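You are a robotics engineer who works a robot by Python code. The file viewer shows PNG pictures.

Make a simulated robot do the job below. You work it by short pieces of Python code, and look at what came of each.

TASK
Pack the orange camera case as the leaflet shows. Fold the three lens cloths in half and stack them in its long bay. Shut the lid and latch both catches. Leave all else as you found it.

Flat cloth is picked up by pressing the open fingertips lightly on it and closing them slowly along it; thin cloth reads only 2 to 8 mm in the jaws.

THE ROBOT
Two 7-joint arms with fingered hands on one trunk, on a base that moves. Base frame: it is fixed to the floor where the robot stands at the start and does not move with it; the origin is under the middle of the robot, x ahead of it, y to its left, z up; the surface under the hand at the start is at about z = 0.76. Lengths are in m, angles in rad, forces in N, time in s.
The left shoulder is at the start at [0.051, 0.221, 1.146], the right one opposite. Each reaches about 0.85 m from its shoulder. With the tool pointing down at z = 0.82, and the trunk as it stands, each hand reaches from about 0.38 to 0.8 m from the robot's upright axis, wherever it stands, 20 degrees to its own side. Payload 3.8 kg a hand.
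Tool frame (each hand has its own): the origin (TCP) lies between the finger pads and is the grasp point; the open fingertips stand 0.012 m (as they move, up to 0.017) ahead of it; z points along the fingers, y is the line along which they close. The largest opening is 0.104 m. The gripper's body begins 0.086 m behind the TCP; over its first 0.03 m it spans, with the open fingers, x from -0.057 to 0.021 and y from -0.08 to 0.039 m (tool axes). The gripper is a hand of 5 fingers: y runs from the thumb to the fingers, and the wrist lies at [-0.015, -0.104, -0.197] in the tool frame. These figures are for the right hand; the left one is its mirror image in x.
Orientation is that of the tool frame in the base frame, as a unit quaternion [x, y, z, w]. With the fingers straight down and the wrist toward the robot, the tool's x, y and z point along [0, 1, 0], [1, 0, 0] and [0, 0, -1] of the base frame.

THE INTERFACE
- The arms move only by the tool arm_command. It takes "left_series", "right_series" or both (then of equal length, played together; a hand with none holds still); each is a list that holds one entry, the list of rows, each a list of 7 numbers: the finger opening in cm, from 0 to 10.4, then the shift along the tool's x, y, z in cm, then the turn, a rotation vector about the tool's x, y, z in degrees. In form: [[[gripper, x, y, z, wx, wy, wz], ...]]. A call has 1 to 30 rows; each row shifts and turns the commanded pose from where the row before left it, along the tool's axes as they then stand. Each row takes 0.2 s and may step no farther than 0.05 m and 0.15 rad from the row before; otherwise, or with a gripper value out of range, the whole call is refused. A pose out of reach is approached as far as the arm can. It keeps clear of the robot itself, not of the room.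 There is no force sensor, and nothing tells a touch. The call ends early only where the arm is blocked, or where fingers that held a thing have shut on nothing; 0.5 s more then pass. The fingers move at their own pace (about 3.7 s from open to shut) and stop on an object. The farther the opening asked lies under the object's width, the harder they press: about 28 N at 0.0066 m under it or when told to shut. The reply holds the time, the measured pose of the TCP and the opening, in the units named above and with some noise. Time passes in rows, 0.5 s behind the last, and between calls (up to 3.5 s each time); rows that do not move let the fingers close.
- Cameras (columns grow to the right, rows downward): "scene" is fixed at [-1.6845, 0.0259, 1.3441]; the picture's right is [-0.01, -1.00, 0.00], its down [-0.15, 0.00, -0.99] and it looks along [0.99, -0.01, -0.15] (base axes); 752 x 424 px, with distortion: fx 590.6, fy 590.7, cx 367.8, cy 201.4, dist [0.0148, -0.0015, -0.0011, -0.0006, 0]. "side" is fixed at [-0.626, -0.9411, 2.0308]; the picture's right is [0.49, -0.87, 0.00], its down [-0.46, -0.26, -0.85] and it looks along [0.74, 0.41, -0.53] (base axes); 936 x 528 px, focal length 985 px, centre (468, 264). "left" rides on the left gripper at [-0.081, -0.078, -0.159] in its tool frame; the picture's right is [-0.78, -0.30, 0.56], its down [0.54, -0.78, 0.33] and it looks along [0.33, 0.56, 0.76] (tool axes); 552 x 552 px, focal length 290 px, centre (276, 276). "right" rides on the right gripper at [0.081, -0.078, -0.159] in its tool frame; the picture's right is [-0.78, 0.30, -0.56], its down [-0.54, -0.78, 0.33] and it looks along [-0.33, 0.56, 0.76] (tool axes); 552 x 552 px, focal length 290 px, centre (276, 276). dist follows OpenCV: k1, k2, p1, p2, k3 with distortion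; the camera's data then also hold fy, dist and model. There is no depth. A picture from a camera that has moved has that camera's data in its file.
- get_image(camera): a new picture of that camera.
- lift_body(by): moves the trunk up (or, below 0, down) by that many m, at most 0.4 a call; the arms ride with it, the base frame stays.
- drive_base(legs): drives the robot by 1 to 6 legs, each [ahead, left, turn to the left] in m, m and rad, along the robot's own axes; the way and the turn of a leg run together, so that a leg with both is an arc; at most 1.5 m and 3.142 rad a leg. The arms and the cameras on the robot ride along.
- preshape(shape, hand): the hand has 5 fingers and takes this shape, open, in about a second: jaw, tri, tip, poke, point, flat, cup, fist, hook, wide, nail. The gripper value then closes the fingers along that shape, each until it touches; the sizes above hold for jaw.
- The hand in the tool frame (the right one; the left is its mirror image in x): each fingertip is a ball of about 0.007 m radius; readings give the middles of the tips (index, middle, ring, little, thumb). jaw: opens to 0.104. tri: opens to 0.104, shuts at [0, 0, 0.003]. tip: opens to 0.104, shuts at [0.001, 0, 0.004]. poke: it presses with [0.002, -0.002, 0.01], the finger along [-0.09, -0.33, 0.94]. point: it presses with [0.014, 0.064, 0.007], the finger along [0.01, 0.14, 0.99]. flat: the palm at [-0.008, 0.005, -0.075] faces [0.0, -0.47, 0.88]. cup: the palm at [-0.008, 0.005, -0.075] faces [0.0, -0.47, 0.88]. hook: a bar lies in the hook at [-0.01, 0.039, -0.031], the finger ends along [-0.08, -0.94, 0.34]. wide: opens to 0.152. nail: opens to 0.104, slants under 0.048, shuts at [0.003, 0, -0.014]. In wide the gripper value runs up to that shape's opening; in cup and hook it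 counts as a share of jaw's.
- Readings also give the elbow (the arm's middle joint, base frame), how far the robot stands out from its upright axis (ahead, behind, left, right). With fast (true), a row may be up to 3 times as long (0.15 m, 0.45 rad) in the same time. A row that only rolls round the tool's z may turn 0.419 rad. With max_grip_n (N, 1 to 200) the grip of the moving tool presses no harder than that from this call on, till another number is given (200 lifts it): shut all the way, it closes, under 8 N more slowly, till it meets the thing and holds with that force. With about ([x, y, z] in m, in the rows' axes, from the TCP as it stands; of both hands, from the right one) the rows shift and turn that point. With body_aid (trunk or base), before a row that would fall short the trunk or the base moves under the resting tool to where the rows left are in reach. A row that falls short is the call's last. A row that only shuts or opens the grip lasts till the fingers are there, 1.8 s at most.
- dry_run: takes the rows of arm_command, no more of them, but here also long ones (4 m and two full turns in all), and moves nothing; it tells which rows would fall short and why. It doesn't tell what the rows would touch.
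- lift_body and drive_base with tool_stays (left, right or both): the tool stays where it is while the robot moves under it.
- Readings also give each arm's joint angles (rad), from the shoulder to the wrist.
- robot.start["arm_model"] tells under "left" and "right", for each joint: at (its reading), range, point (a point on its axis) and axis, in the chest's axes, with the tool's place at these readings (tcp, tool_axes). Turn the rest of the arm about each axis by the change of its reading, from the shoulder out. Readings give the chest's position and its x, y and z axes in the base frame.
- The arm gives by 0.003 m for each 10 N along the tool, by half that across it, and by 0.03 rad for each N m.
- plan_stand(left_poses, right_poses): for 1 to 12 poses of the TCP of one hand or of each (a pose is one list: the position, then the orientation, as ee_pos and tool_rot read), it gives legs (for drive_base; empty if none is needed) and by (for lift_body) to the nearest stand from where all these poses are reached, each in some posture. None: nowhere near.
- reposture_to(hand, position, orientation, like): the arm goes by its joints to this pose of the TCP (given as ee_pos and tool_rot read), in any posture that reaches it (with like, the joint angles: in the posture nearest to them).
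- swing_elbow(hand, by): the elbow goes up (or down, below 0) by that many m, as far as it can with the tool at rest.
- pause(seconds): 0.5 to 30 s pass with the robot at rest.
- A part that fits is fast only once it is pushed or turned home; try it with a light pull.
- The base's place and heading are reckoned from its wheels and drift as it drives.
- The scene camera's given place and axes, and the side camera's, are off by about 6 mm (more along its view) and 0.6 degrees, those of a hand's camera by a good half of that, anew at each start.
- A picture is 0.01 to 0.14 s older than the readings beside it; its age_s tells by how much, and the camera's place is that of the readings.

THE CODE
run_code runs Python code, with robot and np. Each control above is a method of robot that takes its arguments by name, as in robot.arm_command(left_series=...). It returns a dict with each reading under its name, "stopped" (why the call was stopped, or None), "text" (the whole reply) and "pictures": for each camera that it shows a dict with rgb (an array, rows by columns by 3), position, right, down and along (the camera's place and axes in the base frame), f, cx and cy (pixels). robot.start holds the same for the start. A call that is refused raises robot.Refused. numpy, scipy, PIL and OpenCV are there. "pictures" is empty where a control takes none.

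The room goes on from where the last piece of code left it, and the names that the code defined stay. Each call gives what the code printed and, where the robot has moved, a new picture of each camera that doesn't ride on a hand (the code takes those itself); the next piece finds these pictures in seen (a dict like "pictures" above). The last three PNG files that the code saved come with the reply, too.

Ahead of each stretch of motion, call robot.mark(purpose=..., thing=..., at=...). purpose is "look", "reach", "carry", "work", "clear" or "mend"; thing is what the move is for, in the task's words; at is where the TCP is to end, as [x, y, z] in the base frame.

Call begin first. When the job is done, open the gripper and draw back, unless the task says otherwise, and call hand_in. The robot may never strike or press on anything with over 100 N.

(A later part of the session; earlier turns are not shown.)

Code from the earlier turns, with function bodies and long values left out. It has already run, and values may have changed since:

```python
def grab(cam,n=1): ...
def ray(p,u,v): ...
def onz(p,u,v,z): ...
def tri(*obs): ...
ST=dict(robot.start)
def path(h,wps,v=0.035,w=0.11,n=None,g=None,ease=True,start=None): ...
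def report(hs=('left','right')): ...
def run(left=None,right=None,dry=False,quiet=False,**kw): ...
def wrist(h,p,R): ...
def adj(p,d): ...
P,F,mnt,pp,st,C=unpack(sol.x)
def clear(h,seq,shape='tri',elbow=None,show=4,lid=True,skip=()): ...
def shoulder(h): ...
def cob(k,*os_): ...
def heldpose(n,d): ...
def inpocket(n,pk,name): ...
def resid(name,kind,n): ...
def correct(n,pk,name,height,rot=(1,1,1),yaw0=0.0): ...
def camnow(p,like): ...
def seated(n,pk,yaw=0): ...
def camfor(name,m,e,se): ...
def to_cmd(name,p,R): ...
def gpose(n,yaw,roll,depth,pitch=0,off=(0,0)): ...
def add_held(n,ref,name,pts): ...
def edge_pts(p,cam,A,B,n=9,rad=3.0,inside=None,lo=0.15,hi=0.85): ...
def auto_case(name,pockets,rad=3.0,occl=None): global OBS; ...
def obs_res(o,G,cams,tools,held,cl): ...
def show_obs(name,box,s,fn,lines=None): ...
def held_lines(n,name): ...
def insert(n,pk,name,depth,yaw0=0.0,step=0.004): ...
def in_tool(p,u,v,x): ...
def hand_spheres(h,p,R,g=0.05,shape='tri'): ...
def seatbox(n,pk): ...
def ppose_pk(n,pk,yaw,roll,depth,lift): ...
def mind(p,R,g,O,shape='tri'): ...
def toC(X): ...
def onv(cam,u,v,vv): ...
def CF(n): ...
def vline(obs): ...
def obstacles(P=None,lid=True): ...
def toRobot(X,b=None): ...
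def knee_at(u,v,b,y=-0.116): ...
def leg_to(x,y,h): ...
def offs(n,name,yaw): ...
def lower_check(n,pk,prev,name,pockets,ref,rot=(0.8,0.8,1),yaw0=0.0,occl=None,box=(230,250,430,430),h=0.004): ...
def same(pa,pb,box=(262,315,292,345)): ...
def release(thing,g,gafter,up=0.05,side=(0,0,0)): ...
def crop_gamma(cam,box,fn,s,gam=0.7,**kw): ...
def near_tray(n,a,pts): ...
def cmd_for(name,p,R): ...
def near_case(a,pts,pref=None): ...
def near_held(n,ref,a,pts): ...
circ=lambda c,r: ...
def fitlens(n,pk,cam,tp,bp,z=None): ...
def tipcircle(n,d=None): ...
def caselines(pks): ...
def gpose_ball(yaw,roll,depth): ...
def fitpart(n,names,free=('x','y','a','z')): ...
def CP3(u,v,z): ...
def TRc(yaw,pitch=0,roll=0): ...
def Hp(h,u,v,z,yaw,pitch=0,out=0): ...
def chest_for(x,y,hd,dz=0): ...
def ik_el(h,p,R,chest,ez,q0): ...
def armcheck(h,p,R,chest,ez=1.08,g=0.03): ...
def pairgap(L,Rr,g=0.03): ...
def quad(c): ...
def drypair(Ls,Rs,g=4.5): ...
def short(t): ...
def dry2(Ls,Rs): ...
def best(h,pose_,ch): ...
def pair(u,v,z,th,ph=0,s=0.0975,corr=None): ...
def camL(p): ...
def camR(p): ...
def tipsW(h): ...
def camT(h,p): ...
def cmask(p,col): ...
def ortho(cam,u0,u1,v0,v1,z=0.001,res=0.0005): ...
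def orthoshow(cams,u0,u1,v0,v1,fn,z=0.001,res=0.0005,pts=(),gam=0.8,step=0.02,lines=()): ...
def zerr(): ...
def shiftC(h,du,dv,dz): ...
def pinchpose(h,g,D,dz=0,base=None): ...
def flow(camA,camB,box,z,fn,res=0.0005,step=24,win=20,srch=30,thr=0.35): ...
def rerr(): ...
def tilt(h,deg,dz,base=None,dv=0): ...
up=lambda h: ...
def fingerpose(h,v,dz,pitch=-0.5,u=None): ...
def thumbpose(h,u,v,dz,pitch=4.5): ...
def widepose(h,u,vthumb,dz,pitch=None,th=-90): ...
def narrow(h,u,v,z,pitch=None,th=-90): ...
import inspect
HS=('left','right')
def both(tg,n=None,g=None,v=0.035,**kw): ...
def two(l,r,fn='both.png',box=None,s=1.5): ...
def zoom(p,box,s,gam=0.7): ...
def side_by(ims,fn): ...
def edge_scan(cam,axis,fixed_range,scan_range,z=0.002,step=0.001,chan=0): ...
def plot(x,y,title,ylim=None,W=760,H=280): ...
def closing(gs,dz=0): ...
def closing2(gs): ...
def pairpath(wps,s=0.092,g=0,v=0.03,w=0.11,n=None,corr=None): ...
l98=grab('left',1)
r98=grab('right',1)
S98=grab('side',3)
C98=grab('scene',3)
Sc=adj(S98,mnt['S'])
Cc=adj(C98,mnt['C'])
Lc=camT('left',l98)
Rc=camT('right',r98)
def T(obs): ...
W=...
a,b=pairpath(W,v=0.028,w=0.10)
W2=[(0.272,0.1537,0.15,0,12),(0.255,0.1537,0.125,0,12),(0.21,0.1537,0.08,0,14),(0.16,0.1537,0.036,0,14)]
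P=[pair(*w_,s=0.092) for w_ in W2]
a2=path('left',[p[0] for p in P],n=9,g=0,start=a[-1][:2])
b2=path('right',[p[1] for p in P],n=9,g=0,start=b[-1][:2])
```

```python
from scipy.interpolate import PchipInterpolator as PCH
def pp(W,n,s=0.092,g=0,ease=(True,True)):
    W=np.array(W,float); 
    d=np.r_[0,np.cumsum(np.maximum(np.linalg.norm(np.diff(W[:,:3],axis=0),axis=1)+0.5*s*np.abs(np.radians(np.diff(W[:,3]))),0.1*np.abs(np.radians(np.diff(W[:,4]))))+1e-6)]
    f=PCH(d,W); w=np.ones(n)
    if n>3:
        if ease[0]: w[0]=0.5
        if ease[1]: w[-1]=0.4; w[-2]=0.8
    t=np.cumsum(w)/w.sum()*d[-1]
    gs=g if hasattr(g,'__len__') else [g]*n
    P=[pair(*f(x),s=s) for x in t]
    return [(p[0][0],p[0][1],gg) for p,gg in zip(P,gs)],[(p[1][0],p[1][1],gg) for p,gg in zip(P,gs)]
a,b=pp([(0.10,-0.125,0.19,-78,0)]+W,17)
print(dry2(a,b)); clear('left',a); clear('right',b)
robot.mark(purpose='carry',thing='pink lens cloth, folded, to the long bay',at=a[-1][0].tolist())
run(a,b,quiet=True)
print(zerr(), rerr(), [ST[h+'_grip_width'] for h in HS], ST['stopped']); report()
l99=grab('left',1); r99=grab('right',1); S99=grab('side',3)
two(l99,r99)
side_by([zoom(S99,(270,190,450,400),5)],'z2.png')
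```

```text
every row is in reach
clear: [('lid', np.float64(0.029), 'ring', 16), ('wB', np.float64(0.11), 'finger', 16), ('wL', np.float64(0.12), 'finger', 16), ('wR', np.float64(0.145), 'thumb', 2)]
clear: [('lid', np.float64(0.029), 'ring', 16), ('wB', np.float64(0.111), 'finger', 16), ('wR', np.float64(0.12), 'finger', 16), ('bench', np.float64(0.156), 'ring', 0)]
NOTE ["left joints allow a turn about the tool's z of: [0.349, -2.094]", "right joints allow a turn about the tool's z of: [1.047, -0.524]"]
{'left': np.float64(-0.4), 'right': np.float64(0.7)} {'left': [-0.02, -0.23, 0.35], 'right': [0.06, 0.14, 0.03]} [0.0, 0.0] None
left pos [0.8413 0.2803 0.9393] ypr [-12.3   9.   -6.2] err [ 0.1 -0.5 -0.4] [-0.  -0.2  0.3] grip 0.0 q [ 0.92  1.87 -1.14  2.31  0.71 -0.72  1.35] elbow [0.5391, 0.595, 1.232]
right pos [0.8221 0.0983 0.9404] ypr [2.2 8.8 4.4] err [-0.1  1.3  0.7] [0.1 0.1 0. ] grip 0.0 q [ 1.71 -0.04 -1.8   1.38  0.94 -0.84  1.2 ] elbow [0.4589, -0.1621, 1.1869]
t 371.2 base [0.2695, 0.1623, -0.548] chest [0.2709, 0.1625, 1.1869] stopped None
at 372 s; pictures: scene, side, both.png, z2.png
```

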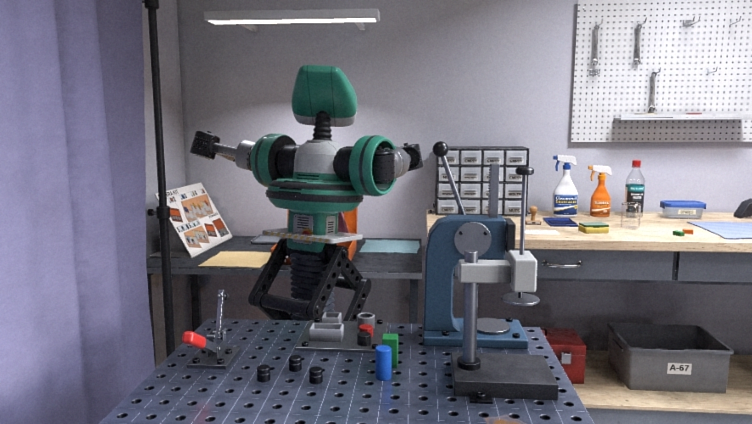

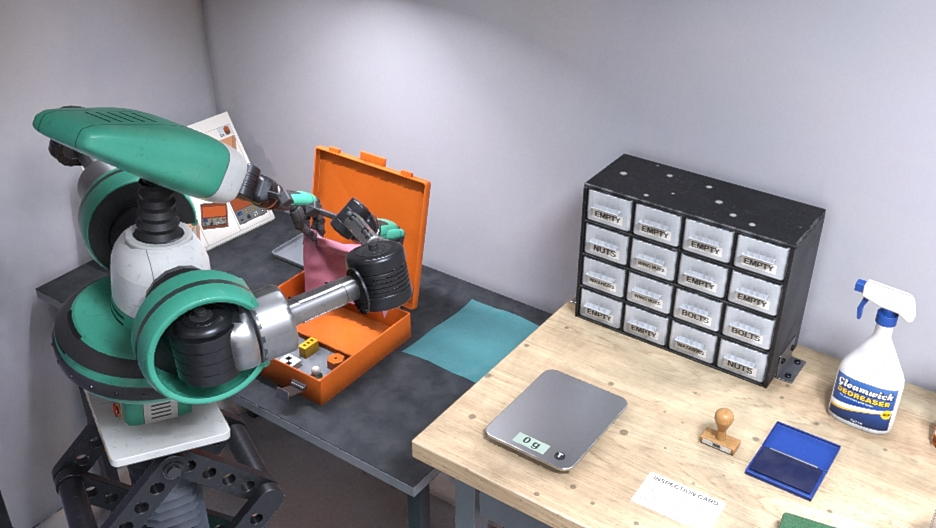

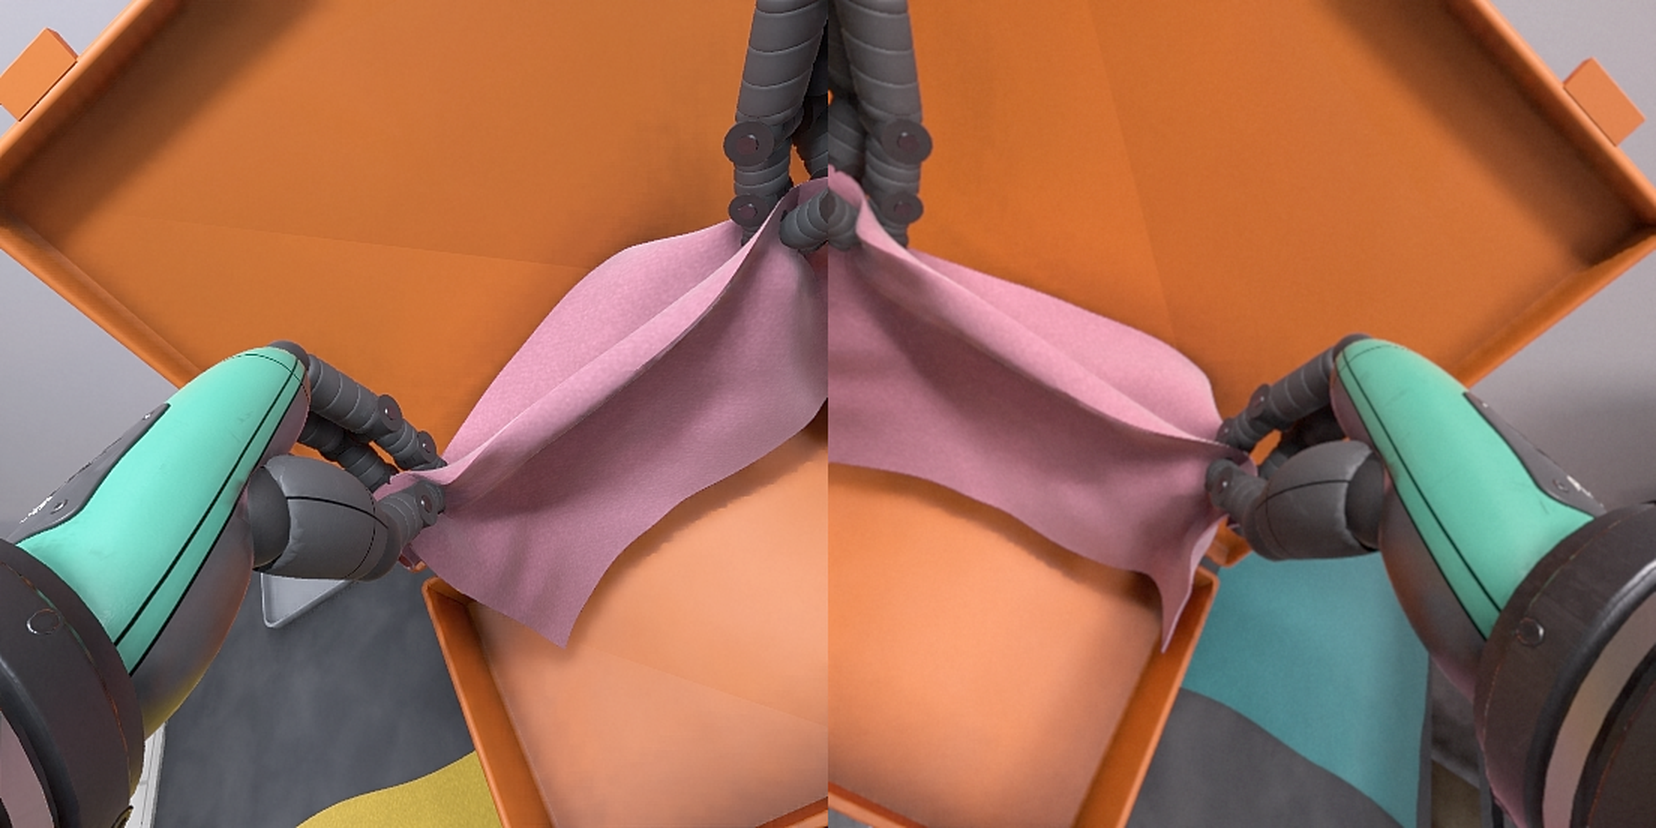

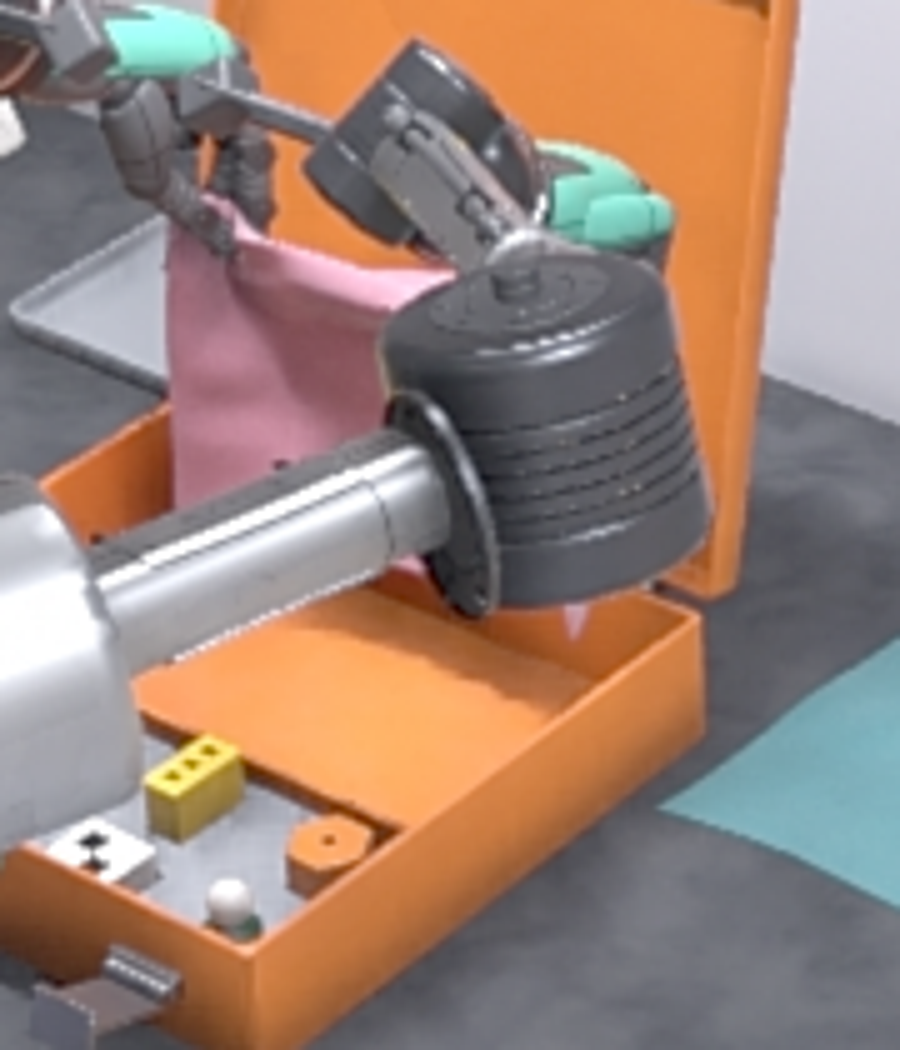

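```python
Sc=adj(S99,mnt['S']); Lc=camT('left',l99); Rc=camT('right',r99)
X,e=T([(Sc,384.4,318.6),(Rc,223.3,434.7)]); print('right corner',np.round(toC(X),4),e)
def atdist(c,u,v,P,D):
    r=ray(c,u,v); d=np.array(r[1] if isinstance(r,tuple) else r); d=d/np.linalg.norm(d); o=np.array(c['position'])
    b_=d@(o-P); t=-b_+np.sqrt(b_*b_-((o-P)@(o-P)-D*D)); return o+t*d
print('left corner',np.round(toC(atdist(Lc,376.7,432,np.mean(tipsW('left'),0),0.139)),4))
def onzc(c,u,v,z): return toC(onz(c,u,v,CP3(0,0,z)[2]))
for nm,c,pts in [('L',Lc,[(623/1.5,550/1.5),(690/1.5,497/1.5),(810/1.5,425/1.5)]),('R',Rc,[((900-828)/1.5,470/1.5),((1000-828)/1.5,510/1.5),((1100-828)/1.5,563/1.5),((1150-828)/1.5,575/1.5)])]:
    for p in pts: print(nm,np.round(onzc(c,*p,0.05),4))
# case corners as each hand sees them
print('L sees back-left rim corner',np.round(onzc(Lc,423/1.5,583/1.5,0.061),4),' R sees back-right',np.round(onzc(Rc,(1218-828)/1.5,573/1.5,0.061),4))
print([np.round(toC(np.mean(tipsW(h),0)),4) for h in HS])
```

```text
right corner [0.2304 0.0234 0.0682] [2.1, 2.1]
left corner [0.2179 0.2425 0.0501]
L [0.2473 0.1833 0.05  ]
L [0.2537 0.1339 0.05  ]
L [0.2539 0.0599 0.05  ]
R [0.2458 0.2017 0.05  ]
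R [0.2566 0.1468 0.05  ]
R [0.2621 0.0789 0.05  ]
R [0.2731 0.0462 0.05  ]
L sees back-left rim corner [0.2917 0.307  0.061 ]  R sees back-right [0.2959 0.006  0.061 ]
[array([0.2677, 0.2425, 0.1799]), array([0.268 , 0.0653, 0.1826])]
at 372 s; pictures: none, as the robot has not moved
```

```python
VB=0.157
W3=[(0.266,0.1537,0.178,0,9),(0.279,VB,0.152,0,13),(0.272,VB,0.134,0,13),(0.248,VB,0.118,0,13),(0.222,VB,0.10,0,13)]
a,b=pp(W3,9,s=0.094)
print(dry2(a,b)); clear('left',a); clear('right',b)
run(a,b,quiet=True)
print(zerr(), rerr(), [ST[h+'_grip_width'] for h in HS], ST['stopped'])
l100=grab('left',1); r100=grab('right',1); S100=grab('side',3)
two(l100,r100)
side_by([zoom(S100,(270,190,450,400),5)],'z2.png')
```

```text
every row is in reach
clear: [('lid', np.float64(0.014), 'finger', 2), ('wL', np.float64(0.052), 'finger', 8), ('wB', np.float64(0.054), 'finger', 6), ('div', np.float64(0.103), 'thumb', 8)]
clear: [('lid', np.float64(0.014), 'ring', 2), ('wB', np.float64(0.054), 'finger', 6), ('wR', np.float64(0.057), 'finger', 8), ('div', np.float64(0.103), 'thumb', 8)]
NOTE ["left joints allow a turn about the tool's z of: [5.585, -1.92]", "right joints allow a turn about the tool's z of: [1.222, -0.698]"]
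{'left': np.float64(0.3), 'right': np.float64(0.5)} {'left': [-0.07, 0.07, 0.26], 'right': [0.13, 0.17, -0.1]} [0.0, 0.0] None
at 375 s; pictures: scene, side, both.png, z2.png
```

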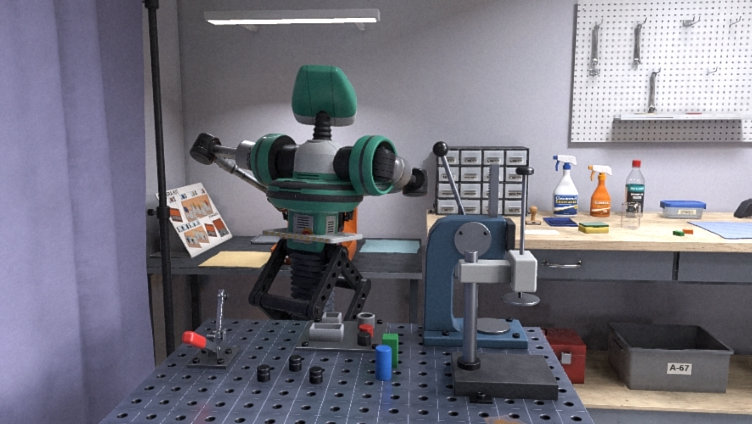

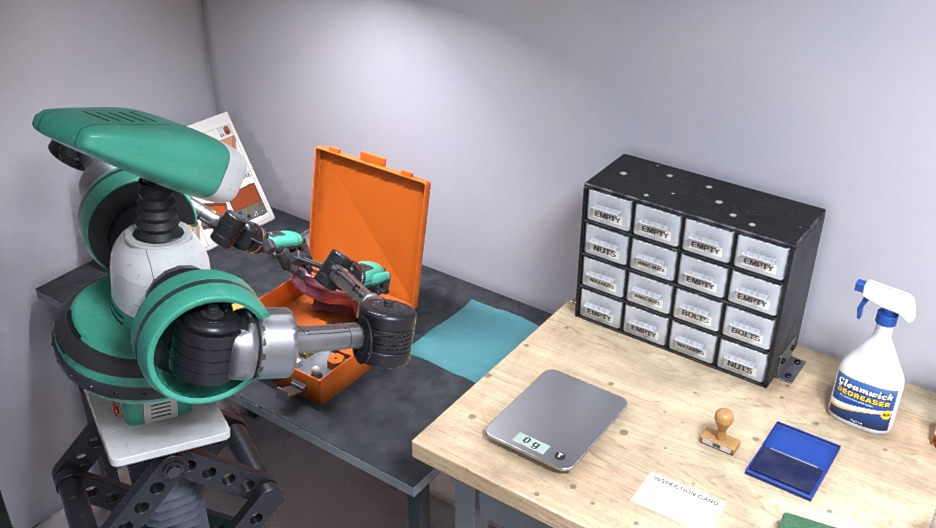

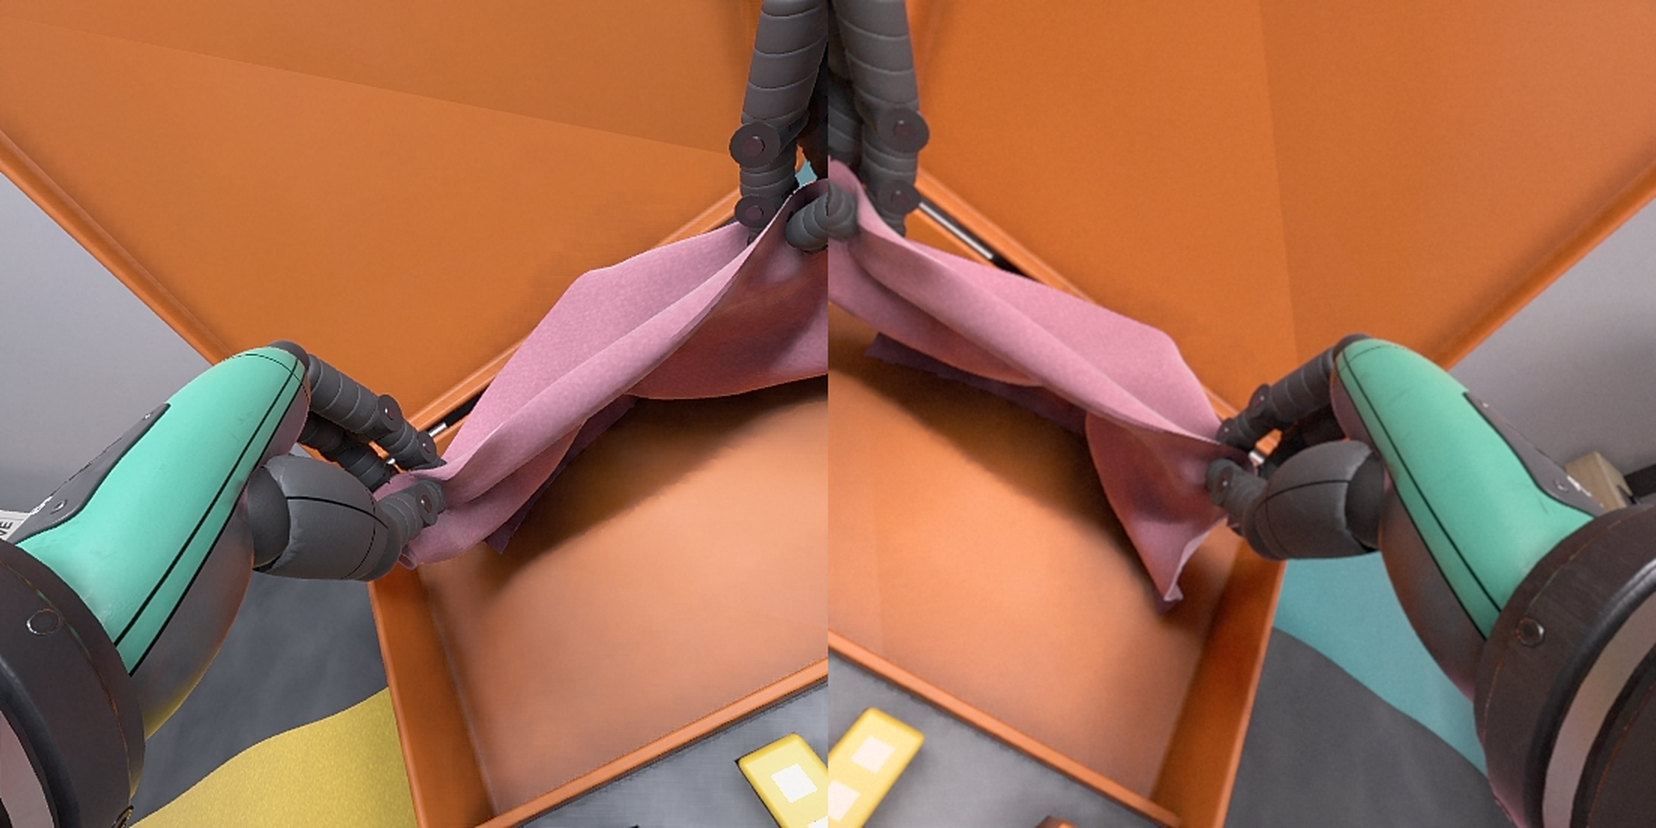

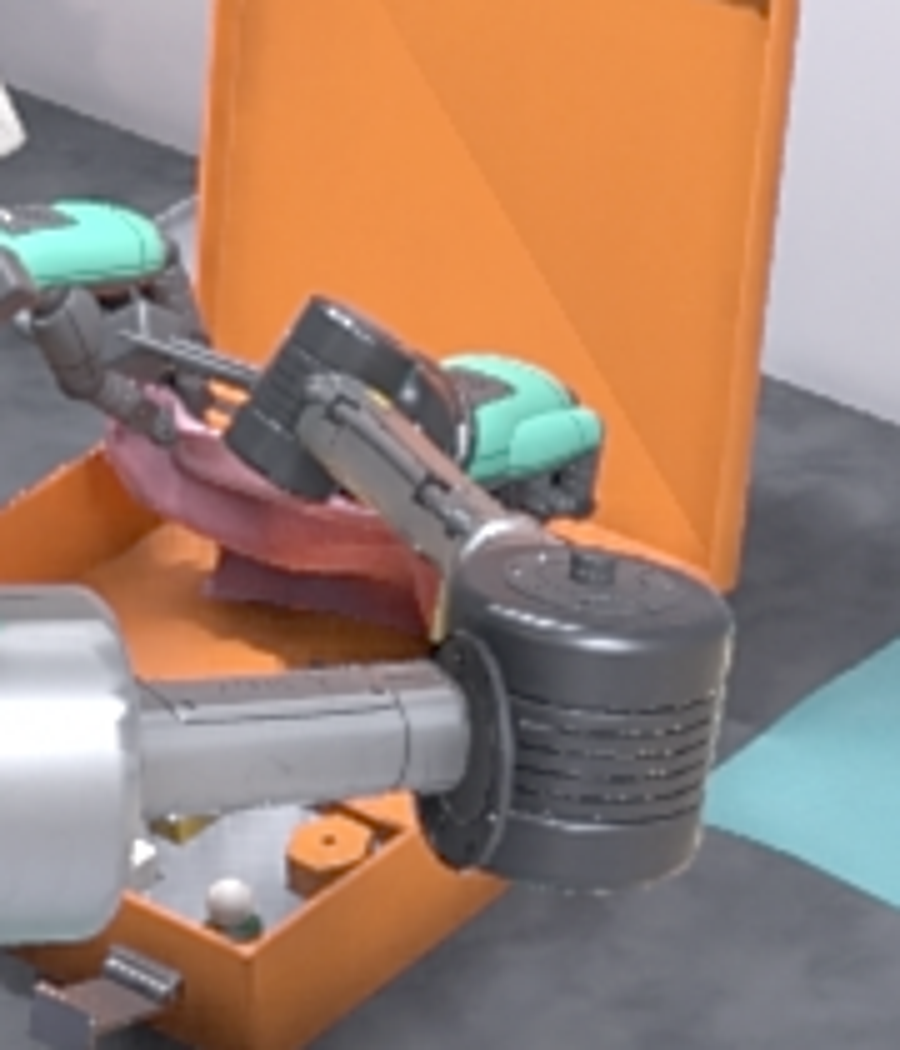

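```python
Sc=adj(S100,mnt['S']); Lc=camT('left',l100); Rc=camT('right',r100)
X,e=T([(Lc,501/1.5,555/1.5),(Rc,(866-828)/1.5,355/1.5)]); print('left corner',np.round(toC(X),4),e)
X,e=T([(Lc,501/1.5,555/1.5),(Sc,203/5+270,597/5+190)]); print('left corner',np.round(toC(X),4),e)
print('left corner floor',np.round(onzc(Lc,501/1.5,555/1.5,0.006),4), np.round(onzc(Lc,628/1.5,412/1.5,0.006),4))
print('right corner floor',np.round(onzc(Rc,(1165-828)/1.5,612/1.5,0.006),4), np.round(onzc(Rc,(1083-828)/1.5,432/1.5,0.006),4))
print('divider L',np.round(onzc(Lc,490/1.5,815/1.5,0.038),4),np.round(onzc(Lc,820/1.5,660/1.5,0.038),4),'R',np.round(onzc(Rc,(1175-828)/1.5,818/1.5,0.038),4),np.round(onzc(Rc,(835-828)/1.5,633/1.5,0.038),4))
side_by([zoom(l100,(250,220,552,420),2.8,0.6),zoom(r100,(0,200,302,440),2.8,0.6)],'z.png')
```

```text
left corner [0.2317 0.248  0.0107] [1.2, 1.2]
left corner [ 0.2361  0.2511 -0.0022] [1.0, 1.0]
left corner floor [0.2328 0.249  0.006 ] [0.2684 0.1365 0.006 ]
right corner floor [0.2073 0.039  0.006 ] [0.2754 0.1401 0.006 ]
divider L [0.1265 0.2924 0.038 ] [0.1241 0.1605 0.038 ] R [0.1274 0.01   0.038 ] [0.1275 0.1539 0.038 ]
at 375 s; pictures: z.png
```

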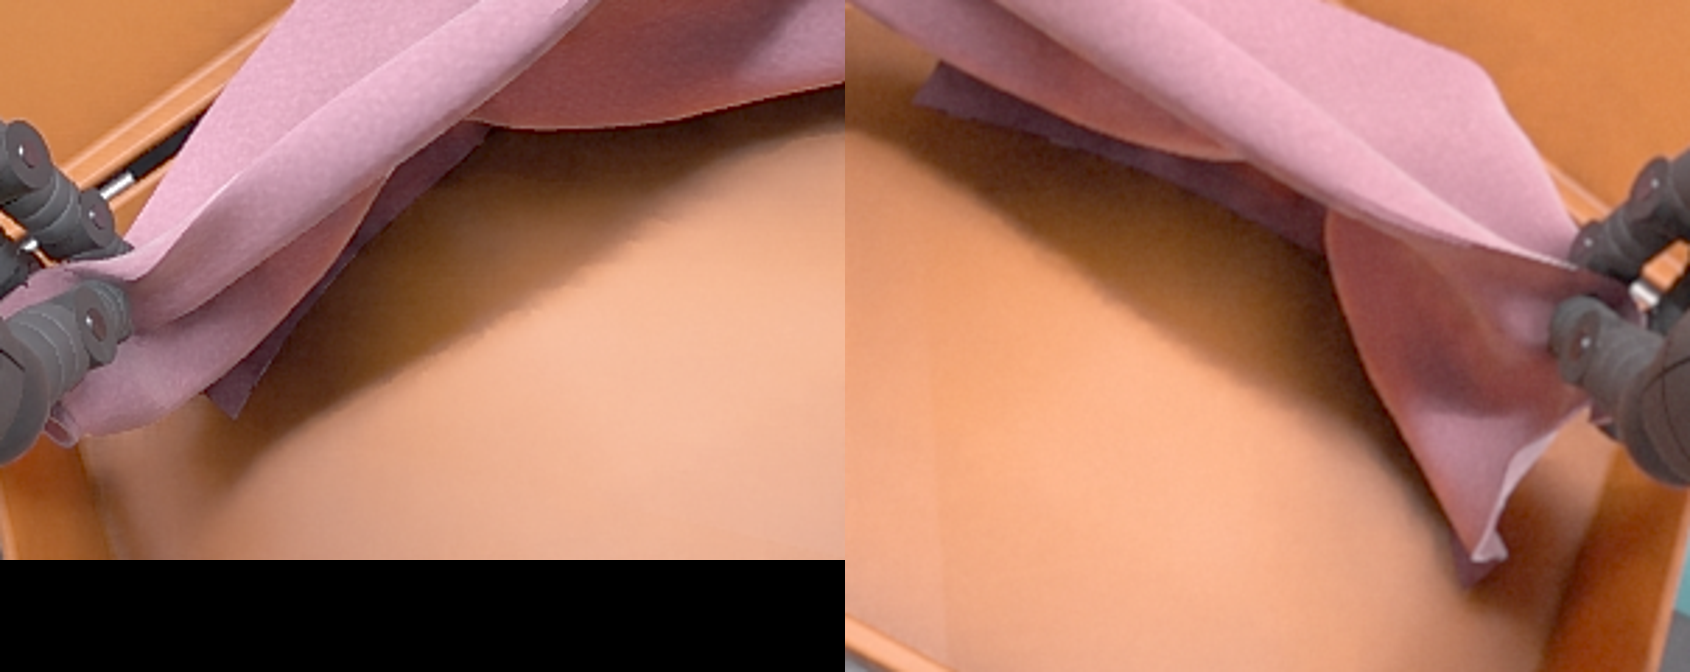

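```python
W4=[(0.222,VB,0.10,0,13),(0.24,VB,0.135,0,18),(0.268,VB,0.155,0,25),(0.292,VB,0.148,0,30)]
a,b=pp(W4,7,s=0.096)
W5=[(0.292,VB,0.148,0,30),(0.285,VB,0.135,0,32),(0.245,VB,0.124,0,32),(0.205,VB,0.10,0,30),(0.175,VB,0.068,0,24),(0.162,VB,0.04,0,15)]
a2,b2=pp(W5,11,s=0.096)
print(dry2(a+a2,b+b2)); clear('left',a); clear('right',b); clear('left',a2); clear('right',b2)
print([round(float(np.linalg.norm(wrist('left',p,R)-shoulder('left'))),3) for p,R,g in a+a2] if True else '')
```

```text
every row is in reach
clear: [('lid', np.float64(0.003), 'finger', 6), ('wL', np.float64(0.057), 'finger', 0), ('wB', np.float64(0.061), 'finger', 0), ('div', np.float64(0.111), 'thumb', 0)]
clear: [('lid', np.float64(0.003), 'finger', 6), ('wB', np.float64(0.061), 'finger', 0), ('wR', np.float64(0.062), 'finger', 0), ('div', np.float64(0.111), 'thumb', 0)]
clear: [('lid', np.float64(0.005), 'finger', 0), ('div', np.float64(0.017), 'thumb', 10), ('wL', np.float64(0.023), 'little', 10), ('blue', np.float64(0.028), 'thumb', 10)]
clear: [('lid', np.float64(0.005), 'finger', 0), ('div', np.float64(0.018), 'thumb', 10), ('wR', np.float64(0.027), 'little', 10), ('hex', np.float64(0.027), 'thumb', 10)]
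[0.287, 0.283, 0.283, 0.285, 0.294, 0.306, 0.313, 0.315, 0.308, 0.296, 0.286, 0.28, 0.277, 0.275, 0.275, 0.278, 0.282, 0.285]
at 375 s; pictures: scene, side
```

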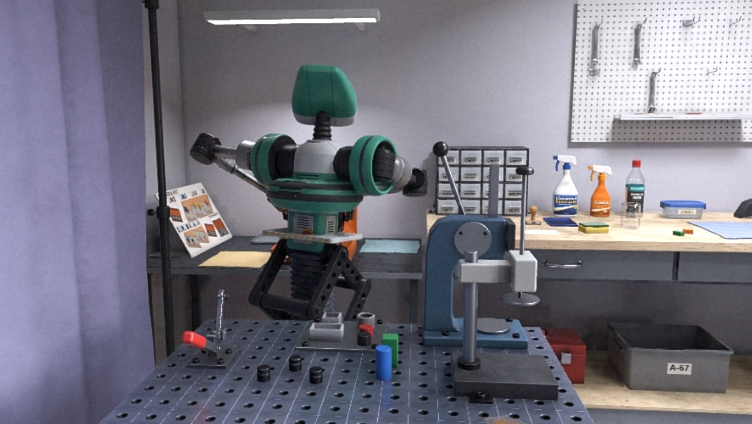

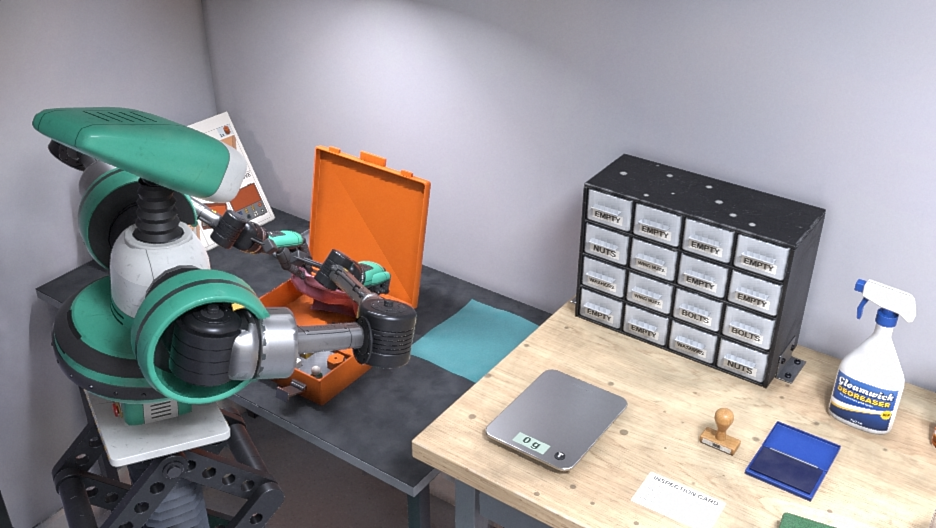

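```python
robot.mark(purpose='mend',thing='pink lens cloth, lower edge to the back wall',at=pair(0.288,VB,0.15,0,30,s=0.096)[0][0].tolist())
W4=[(0.222,VB,0.10,0,13),(0.24,VB,0.135,0,18),(0.266,VB,0.155,0,25),(0.288,VB,0.15,0,30)]
a,b=pp(W4,7,s=0.096)
run(a,b,quiet=True)
print(zerr(), rerr(), [ST[h+'_grip_width'] for h in HS], ST['stopped'])
l101=grab('left',1); r101=grab('right',1); S101=grab('side',3)
two(l101,r101)
side_by([zoom(S101,(270,190,450,400),5)],'z2.png')
```

```text
NOTE ["left joints allow a turn about the tool's z of: [5.236, -1.745]", "right joints allow a turn about the tool's z of: [1.222, -1.745]"]
{'left': np.float64(-0.2), 'right': np.float64(0.8)} {'left': [-0.07, -0.35, -0.05], 'right': [0.06, -0.11, -0.32]} [0.0, 0.0] None
at 377 s; pictures: scene, side, both.png, z2.png
```

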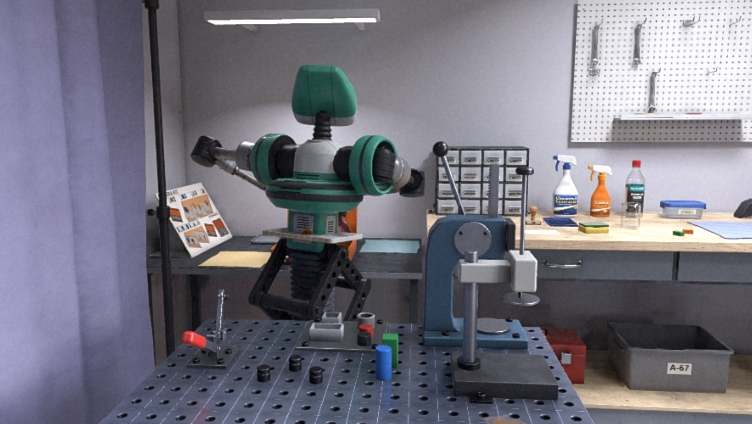

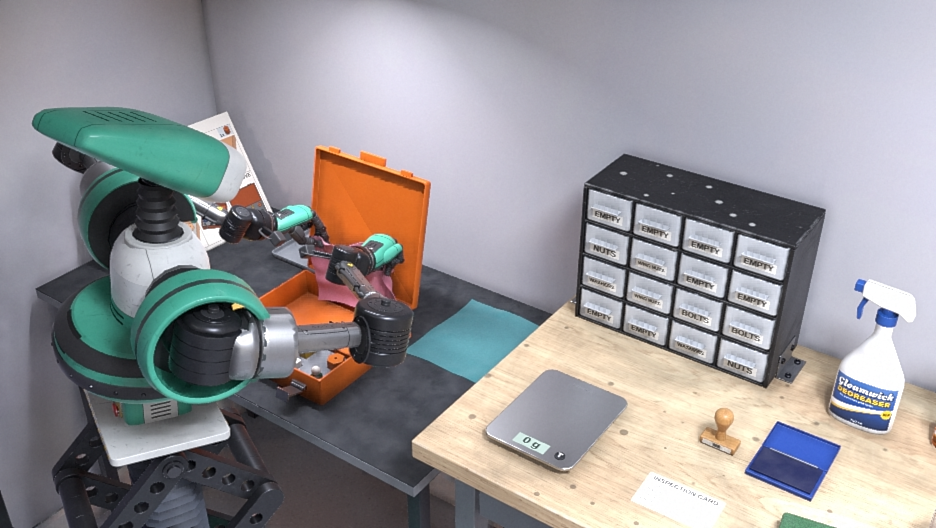

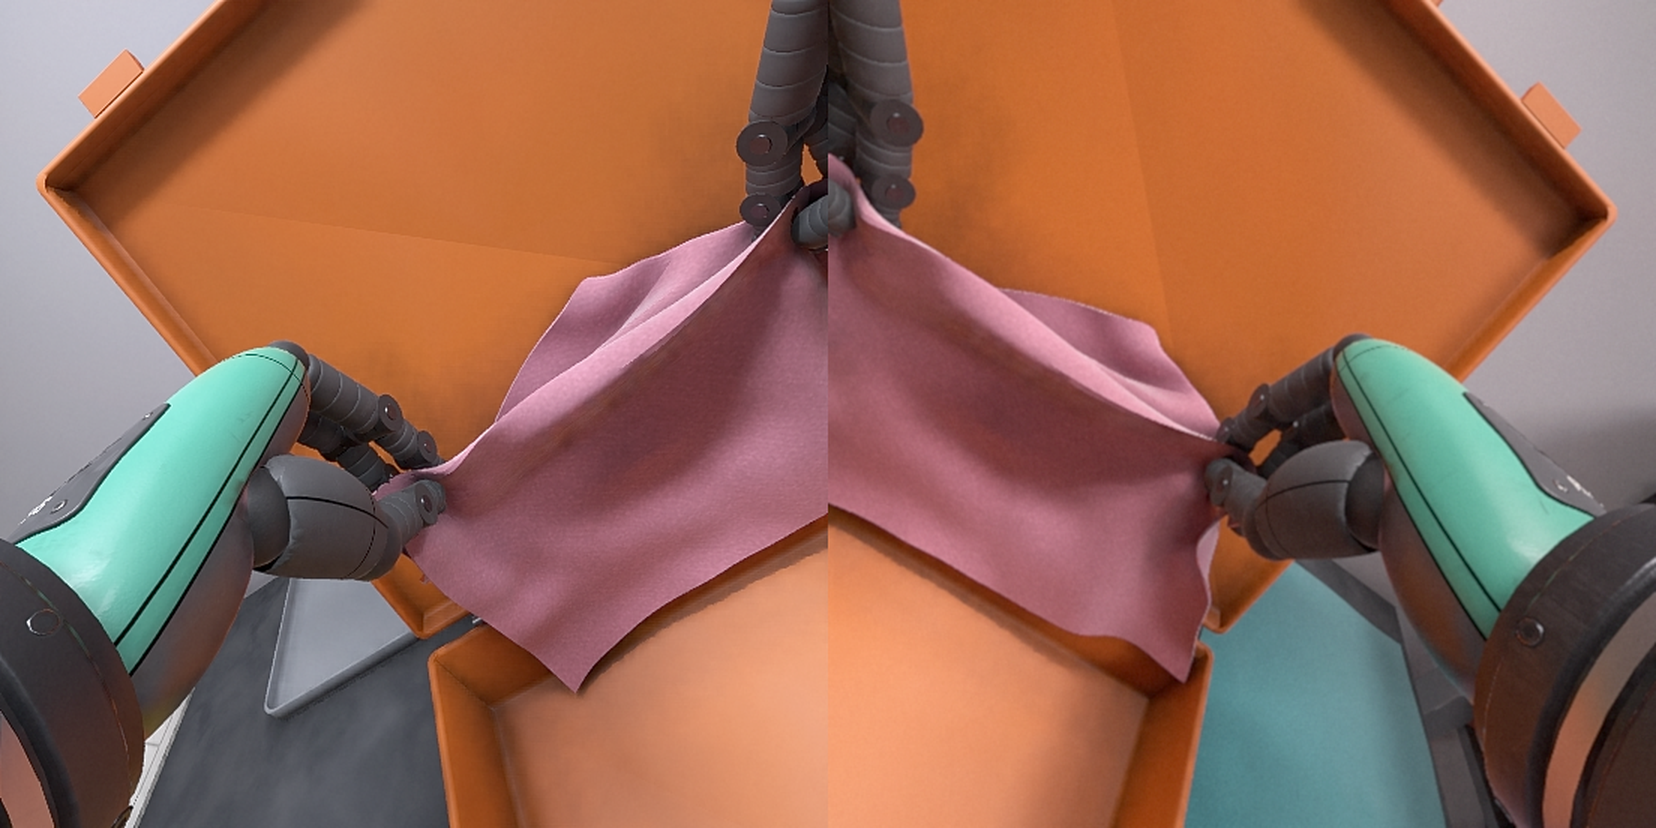

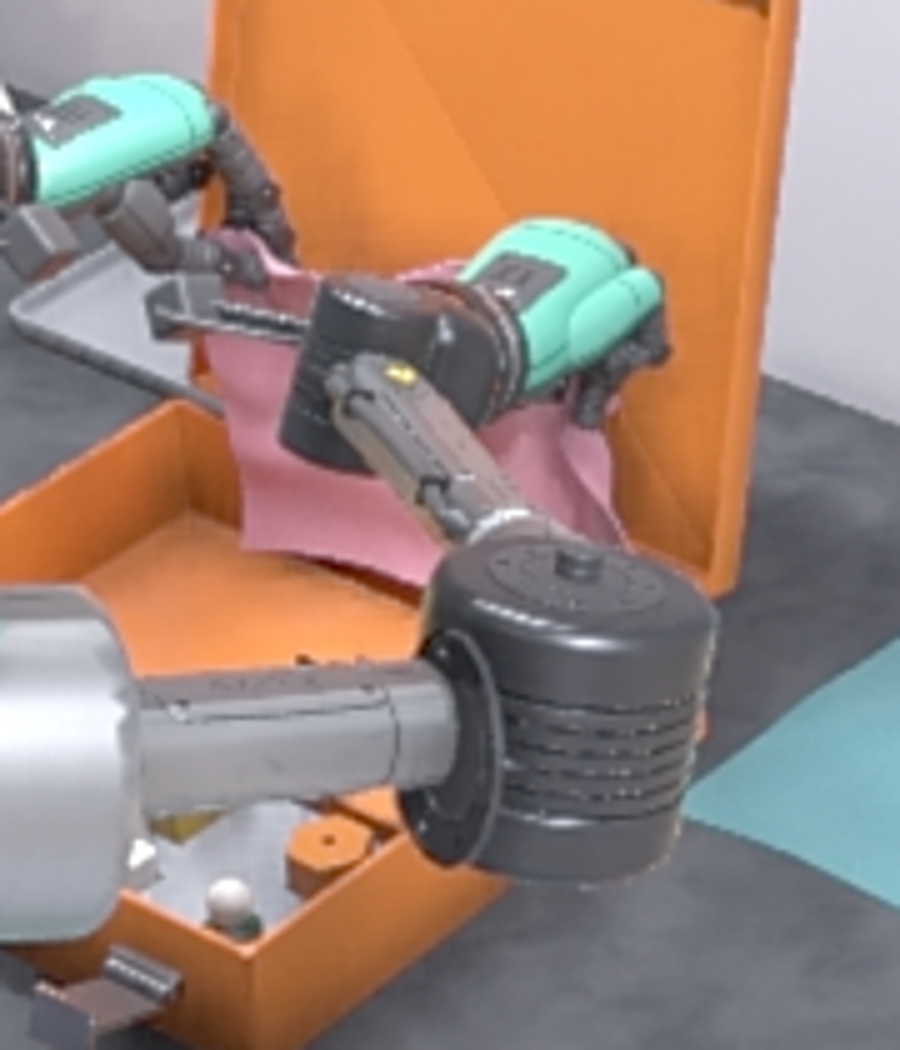

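```python
Sc=adj(S101,mnt['S']); Lc=camT('left',l101); Rc=camT('right',r101)
X,e=T([(Lc,578/1.5,692/1.5),(Sc,243/5+270,548/5+190)]); print('left corner',np.round(toC(X),4),e)
print('right corner',np.round(toC(atdist(Rc,(1185-828)/1.5,683/1.5,np.mean(tipsW('right'),0),0.126)),4))
def offs(seq,d0,d1):
    n=len(seq); o=[]
    for i,(p,R,g) in enumerate(seq):
        d=np.array(d0)+(np.array(d1)-np.array(d0))*min(1,(i+1)/min(n,3)); o.append((p+CP3(*d)-CP3(0,0,0),R,g))
    return o
robot.mark(purpose='carry',thing='pink lens cloth, laid in the long bay',at=pair(0.162,VB,0.04,0,14,s=0.096)[0][0].tolist())
W5=[(0.288,VB,0.15,0,30),(0.283,VB,0.136,0,26),(0.262,VB,0.128,0,18),(0.235,VB,0.117,0,14),(0.205,VB,0.096,0,14)]
a,b=pp(W5,8,s=0.096); b=offs(b,(0,0,0),(0.003,0,-0.011))
print(dry2(a,b))
run(a,b,quiet=True)
print(zerr(), rerr(), [ST[h+'_grip_width'] for h in HS], ST['stopped'])
l102=grab('left',1); r102=grab('right',1); S102=grab('side',3)
two(l102,r102)
side_by([zoom(S102,(270,190,450,400),5)],'z2.png')
```

```text
left corner [0.267  0.253  0.0074] [1.7, 1.7]
right corner [0.2802 0.008  0.0437]
every row is in reach
NOTE ["left joints allow a turn about the tool's z of: [5.585, -1.745]", "right joints allow a turn about the tool's z of: [1.396, -0.873]"]
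{'left': np.float64(-0.1), 'right': np.float64(0.8)} {'left': [0.11, 0.04, 0.28], 'right': [-0.11, 0.37, -0.04]} [0.0, 0.0] None
at 379 s; pictures: scene, side, both.png, z2.png
```

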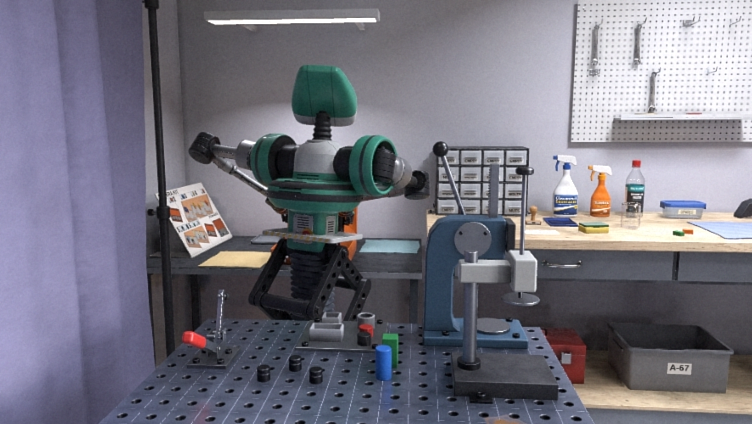

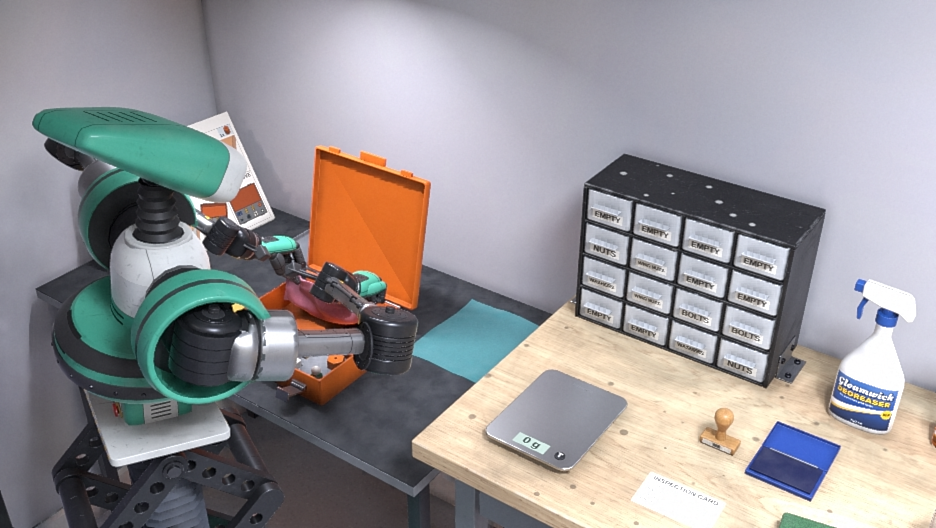

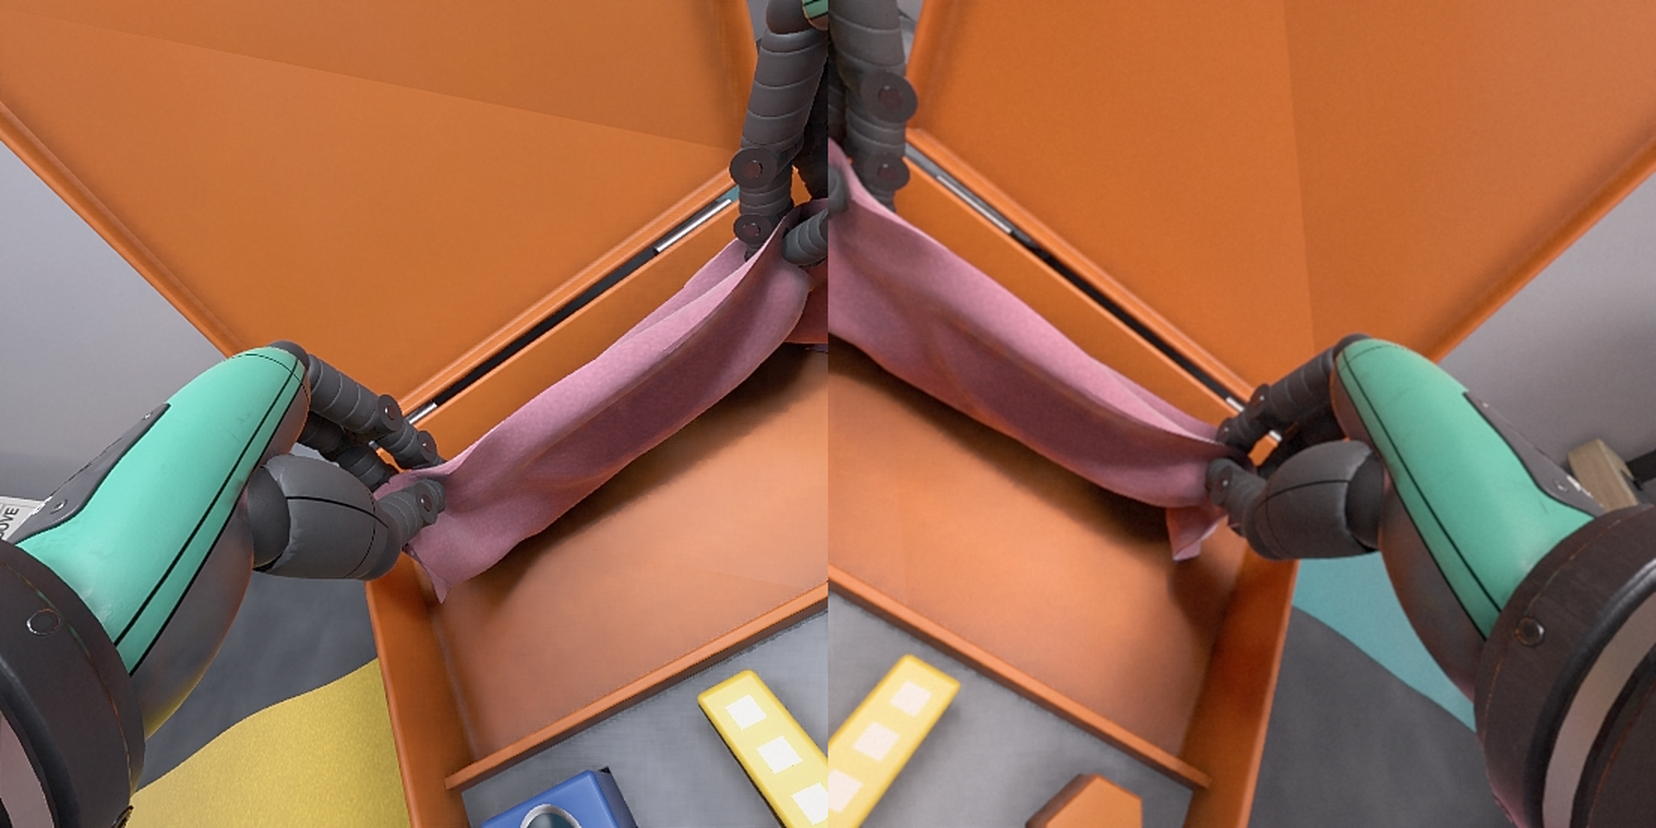

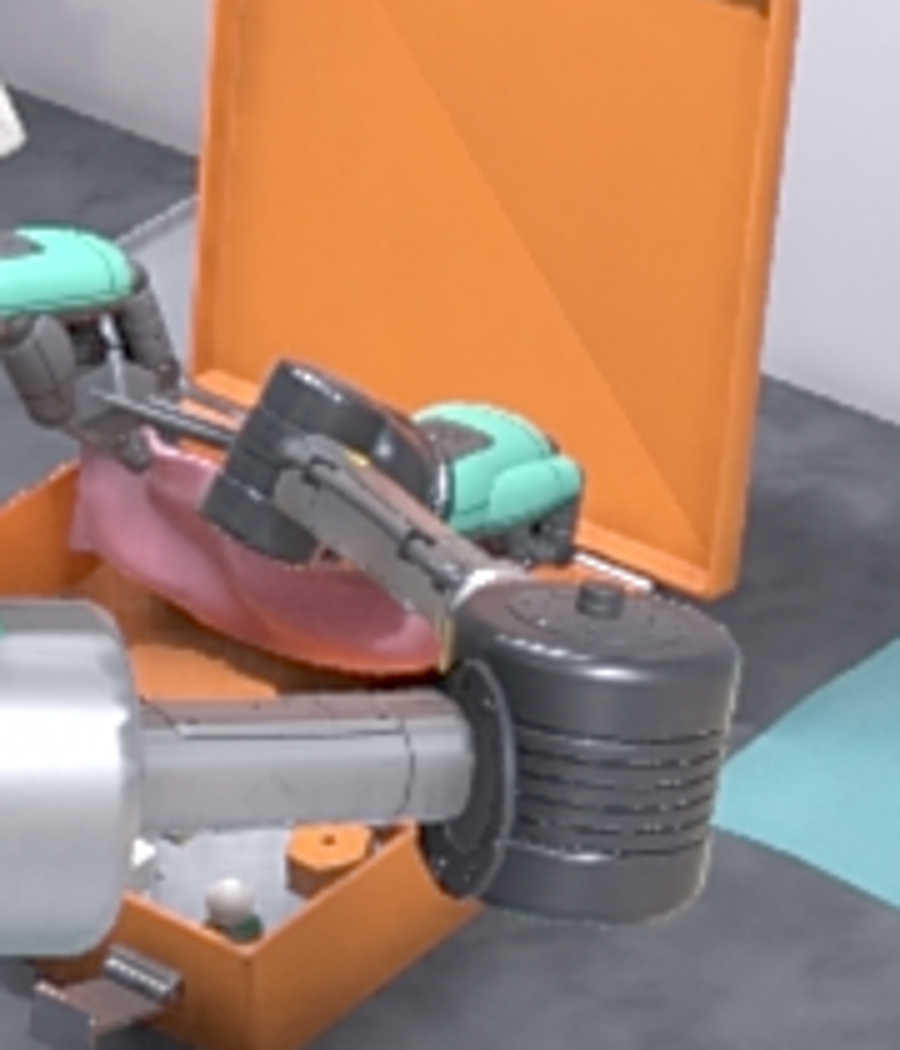

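```python
W6=[(0.205,VB,0.096,0,14),(0.178,VB,0.068,0,13),(0.162,VB,0.04,0,10)]
a,b=pp(W6,5,s=0.095); b=offs(b,(0.003,0,-0.011),(0.005,0,-0.003))
print(dry2(a,b)); clear('left',a); clear('right',b)
run(a,b,quiet=True)
print(zerr(), rerr(), [ST[h+'_grip_width'] for h in HS], ST['stopped'])
l103=grab('left',1); r103=grab('right',1); S103=grab('side',3)
two(l103,r103)
side_by([zoom(S103,(270,190,450,400),5)],'z2.png')
orthoshow([camT('left',l103),camT('right',r103)],0.09,0.31,-0.01,0.32,'o.png',z=0.008)
```

```text
every row is in reach
clear: [('div', np.float64(0.02), 'thumb', 4), ('wL', np.float64(0.022), 'little', 4), ('blue', np.float64(0.03), 'thumb', 4), ('bat1', np.float64(0.056), 'thumb', 4)]
clear: [('div', np.float64(0.022), 'thumb', 4), ('wR', np.float64(0.023), 'little', 4), ('hex', np.float64(0.032), 'thumb', 4), ('bat2', np.float64(0.053), 'thumb', 4)]
NOTE ["left joints allow a turn about the tool's z of: [5.411, -1.571]", "right joints allow a turn about the tool's z of: [1.396, -1.047]"]
{'left': np.float64(0.2), 'right': np.float64(0.7)} {'left': [-0.14, -0.04, 0.15], 'right': [-0.24, 0.3, -0.41]} [0.0, 0.0] None
at 381 s; pictures: scene, side, both.png, z2.png, o.png
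```

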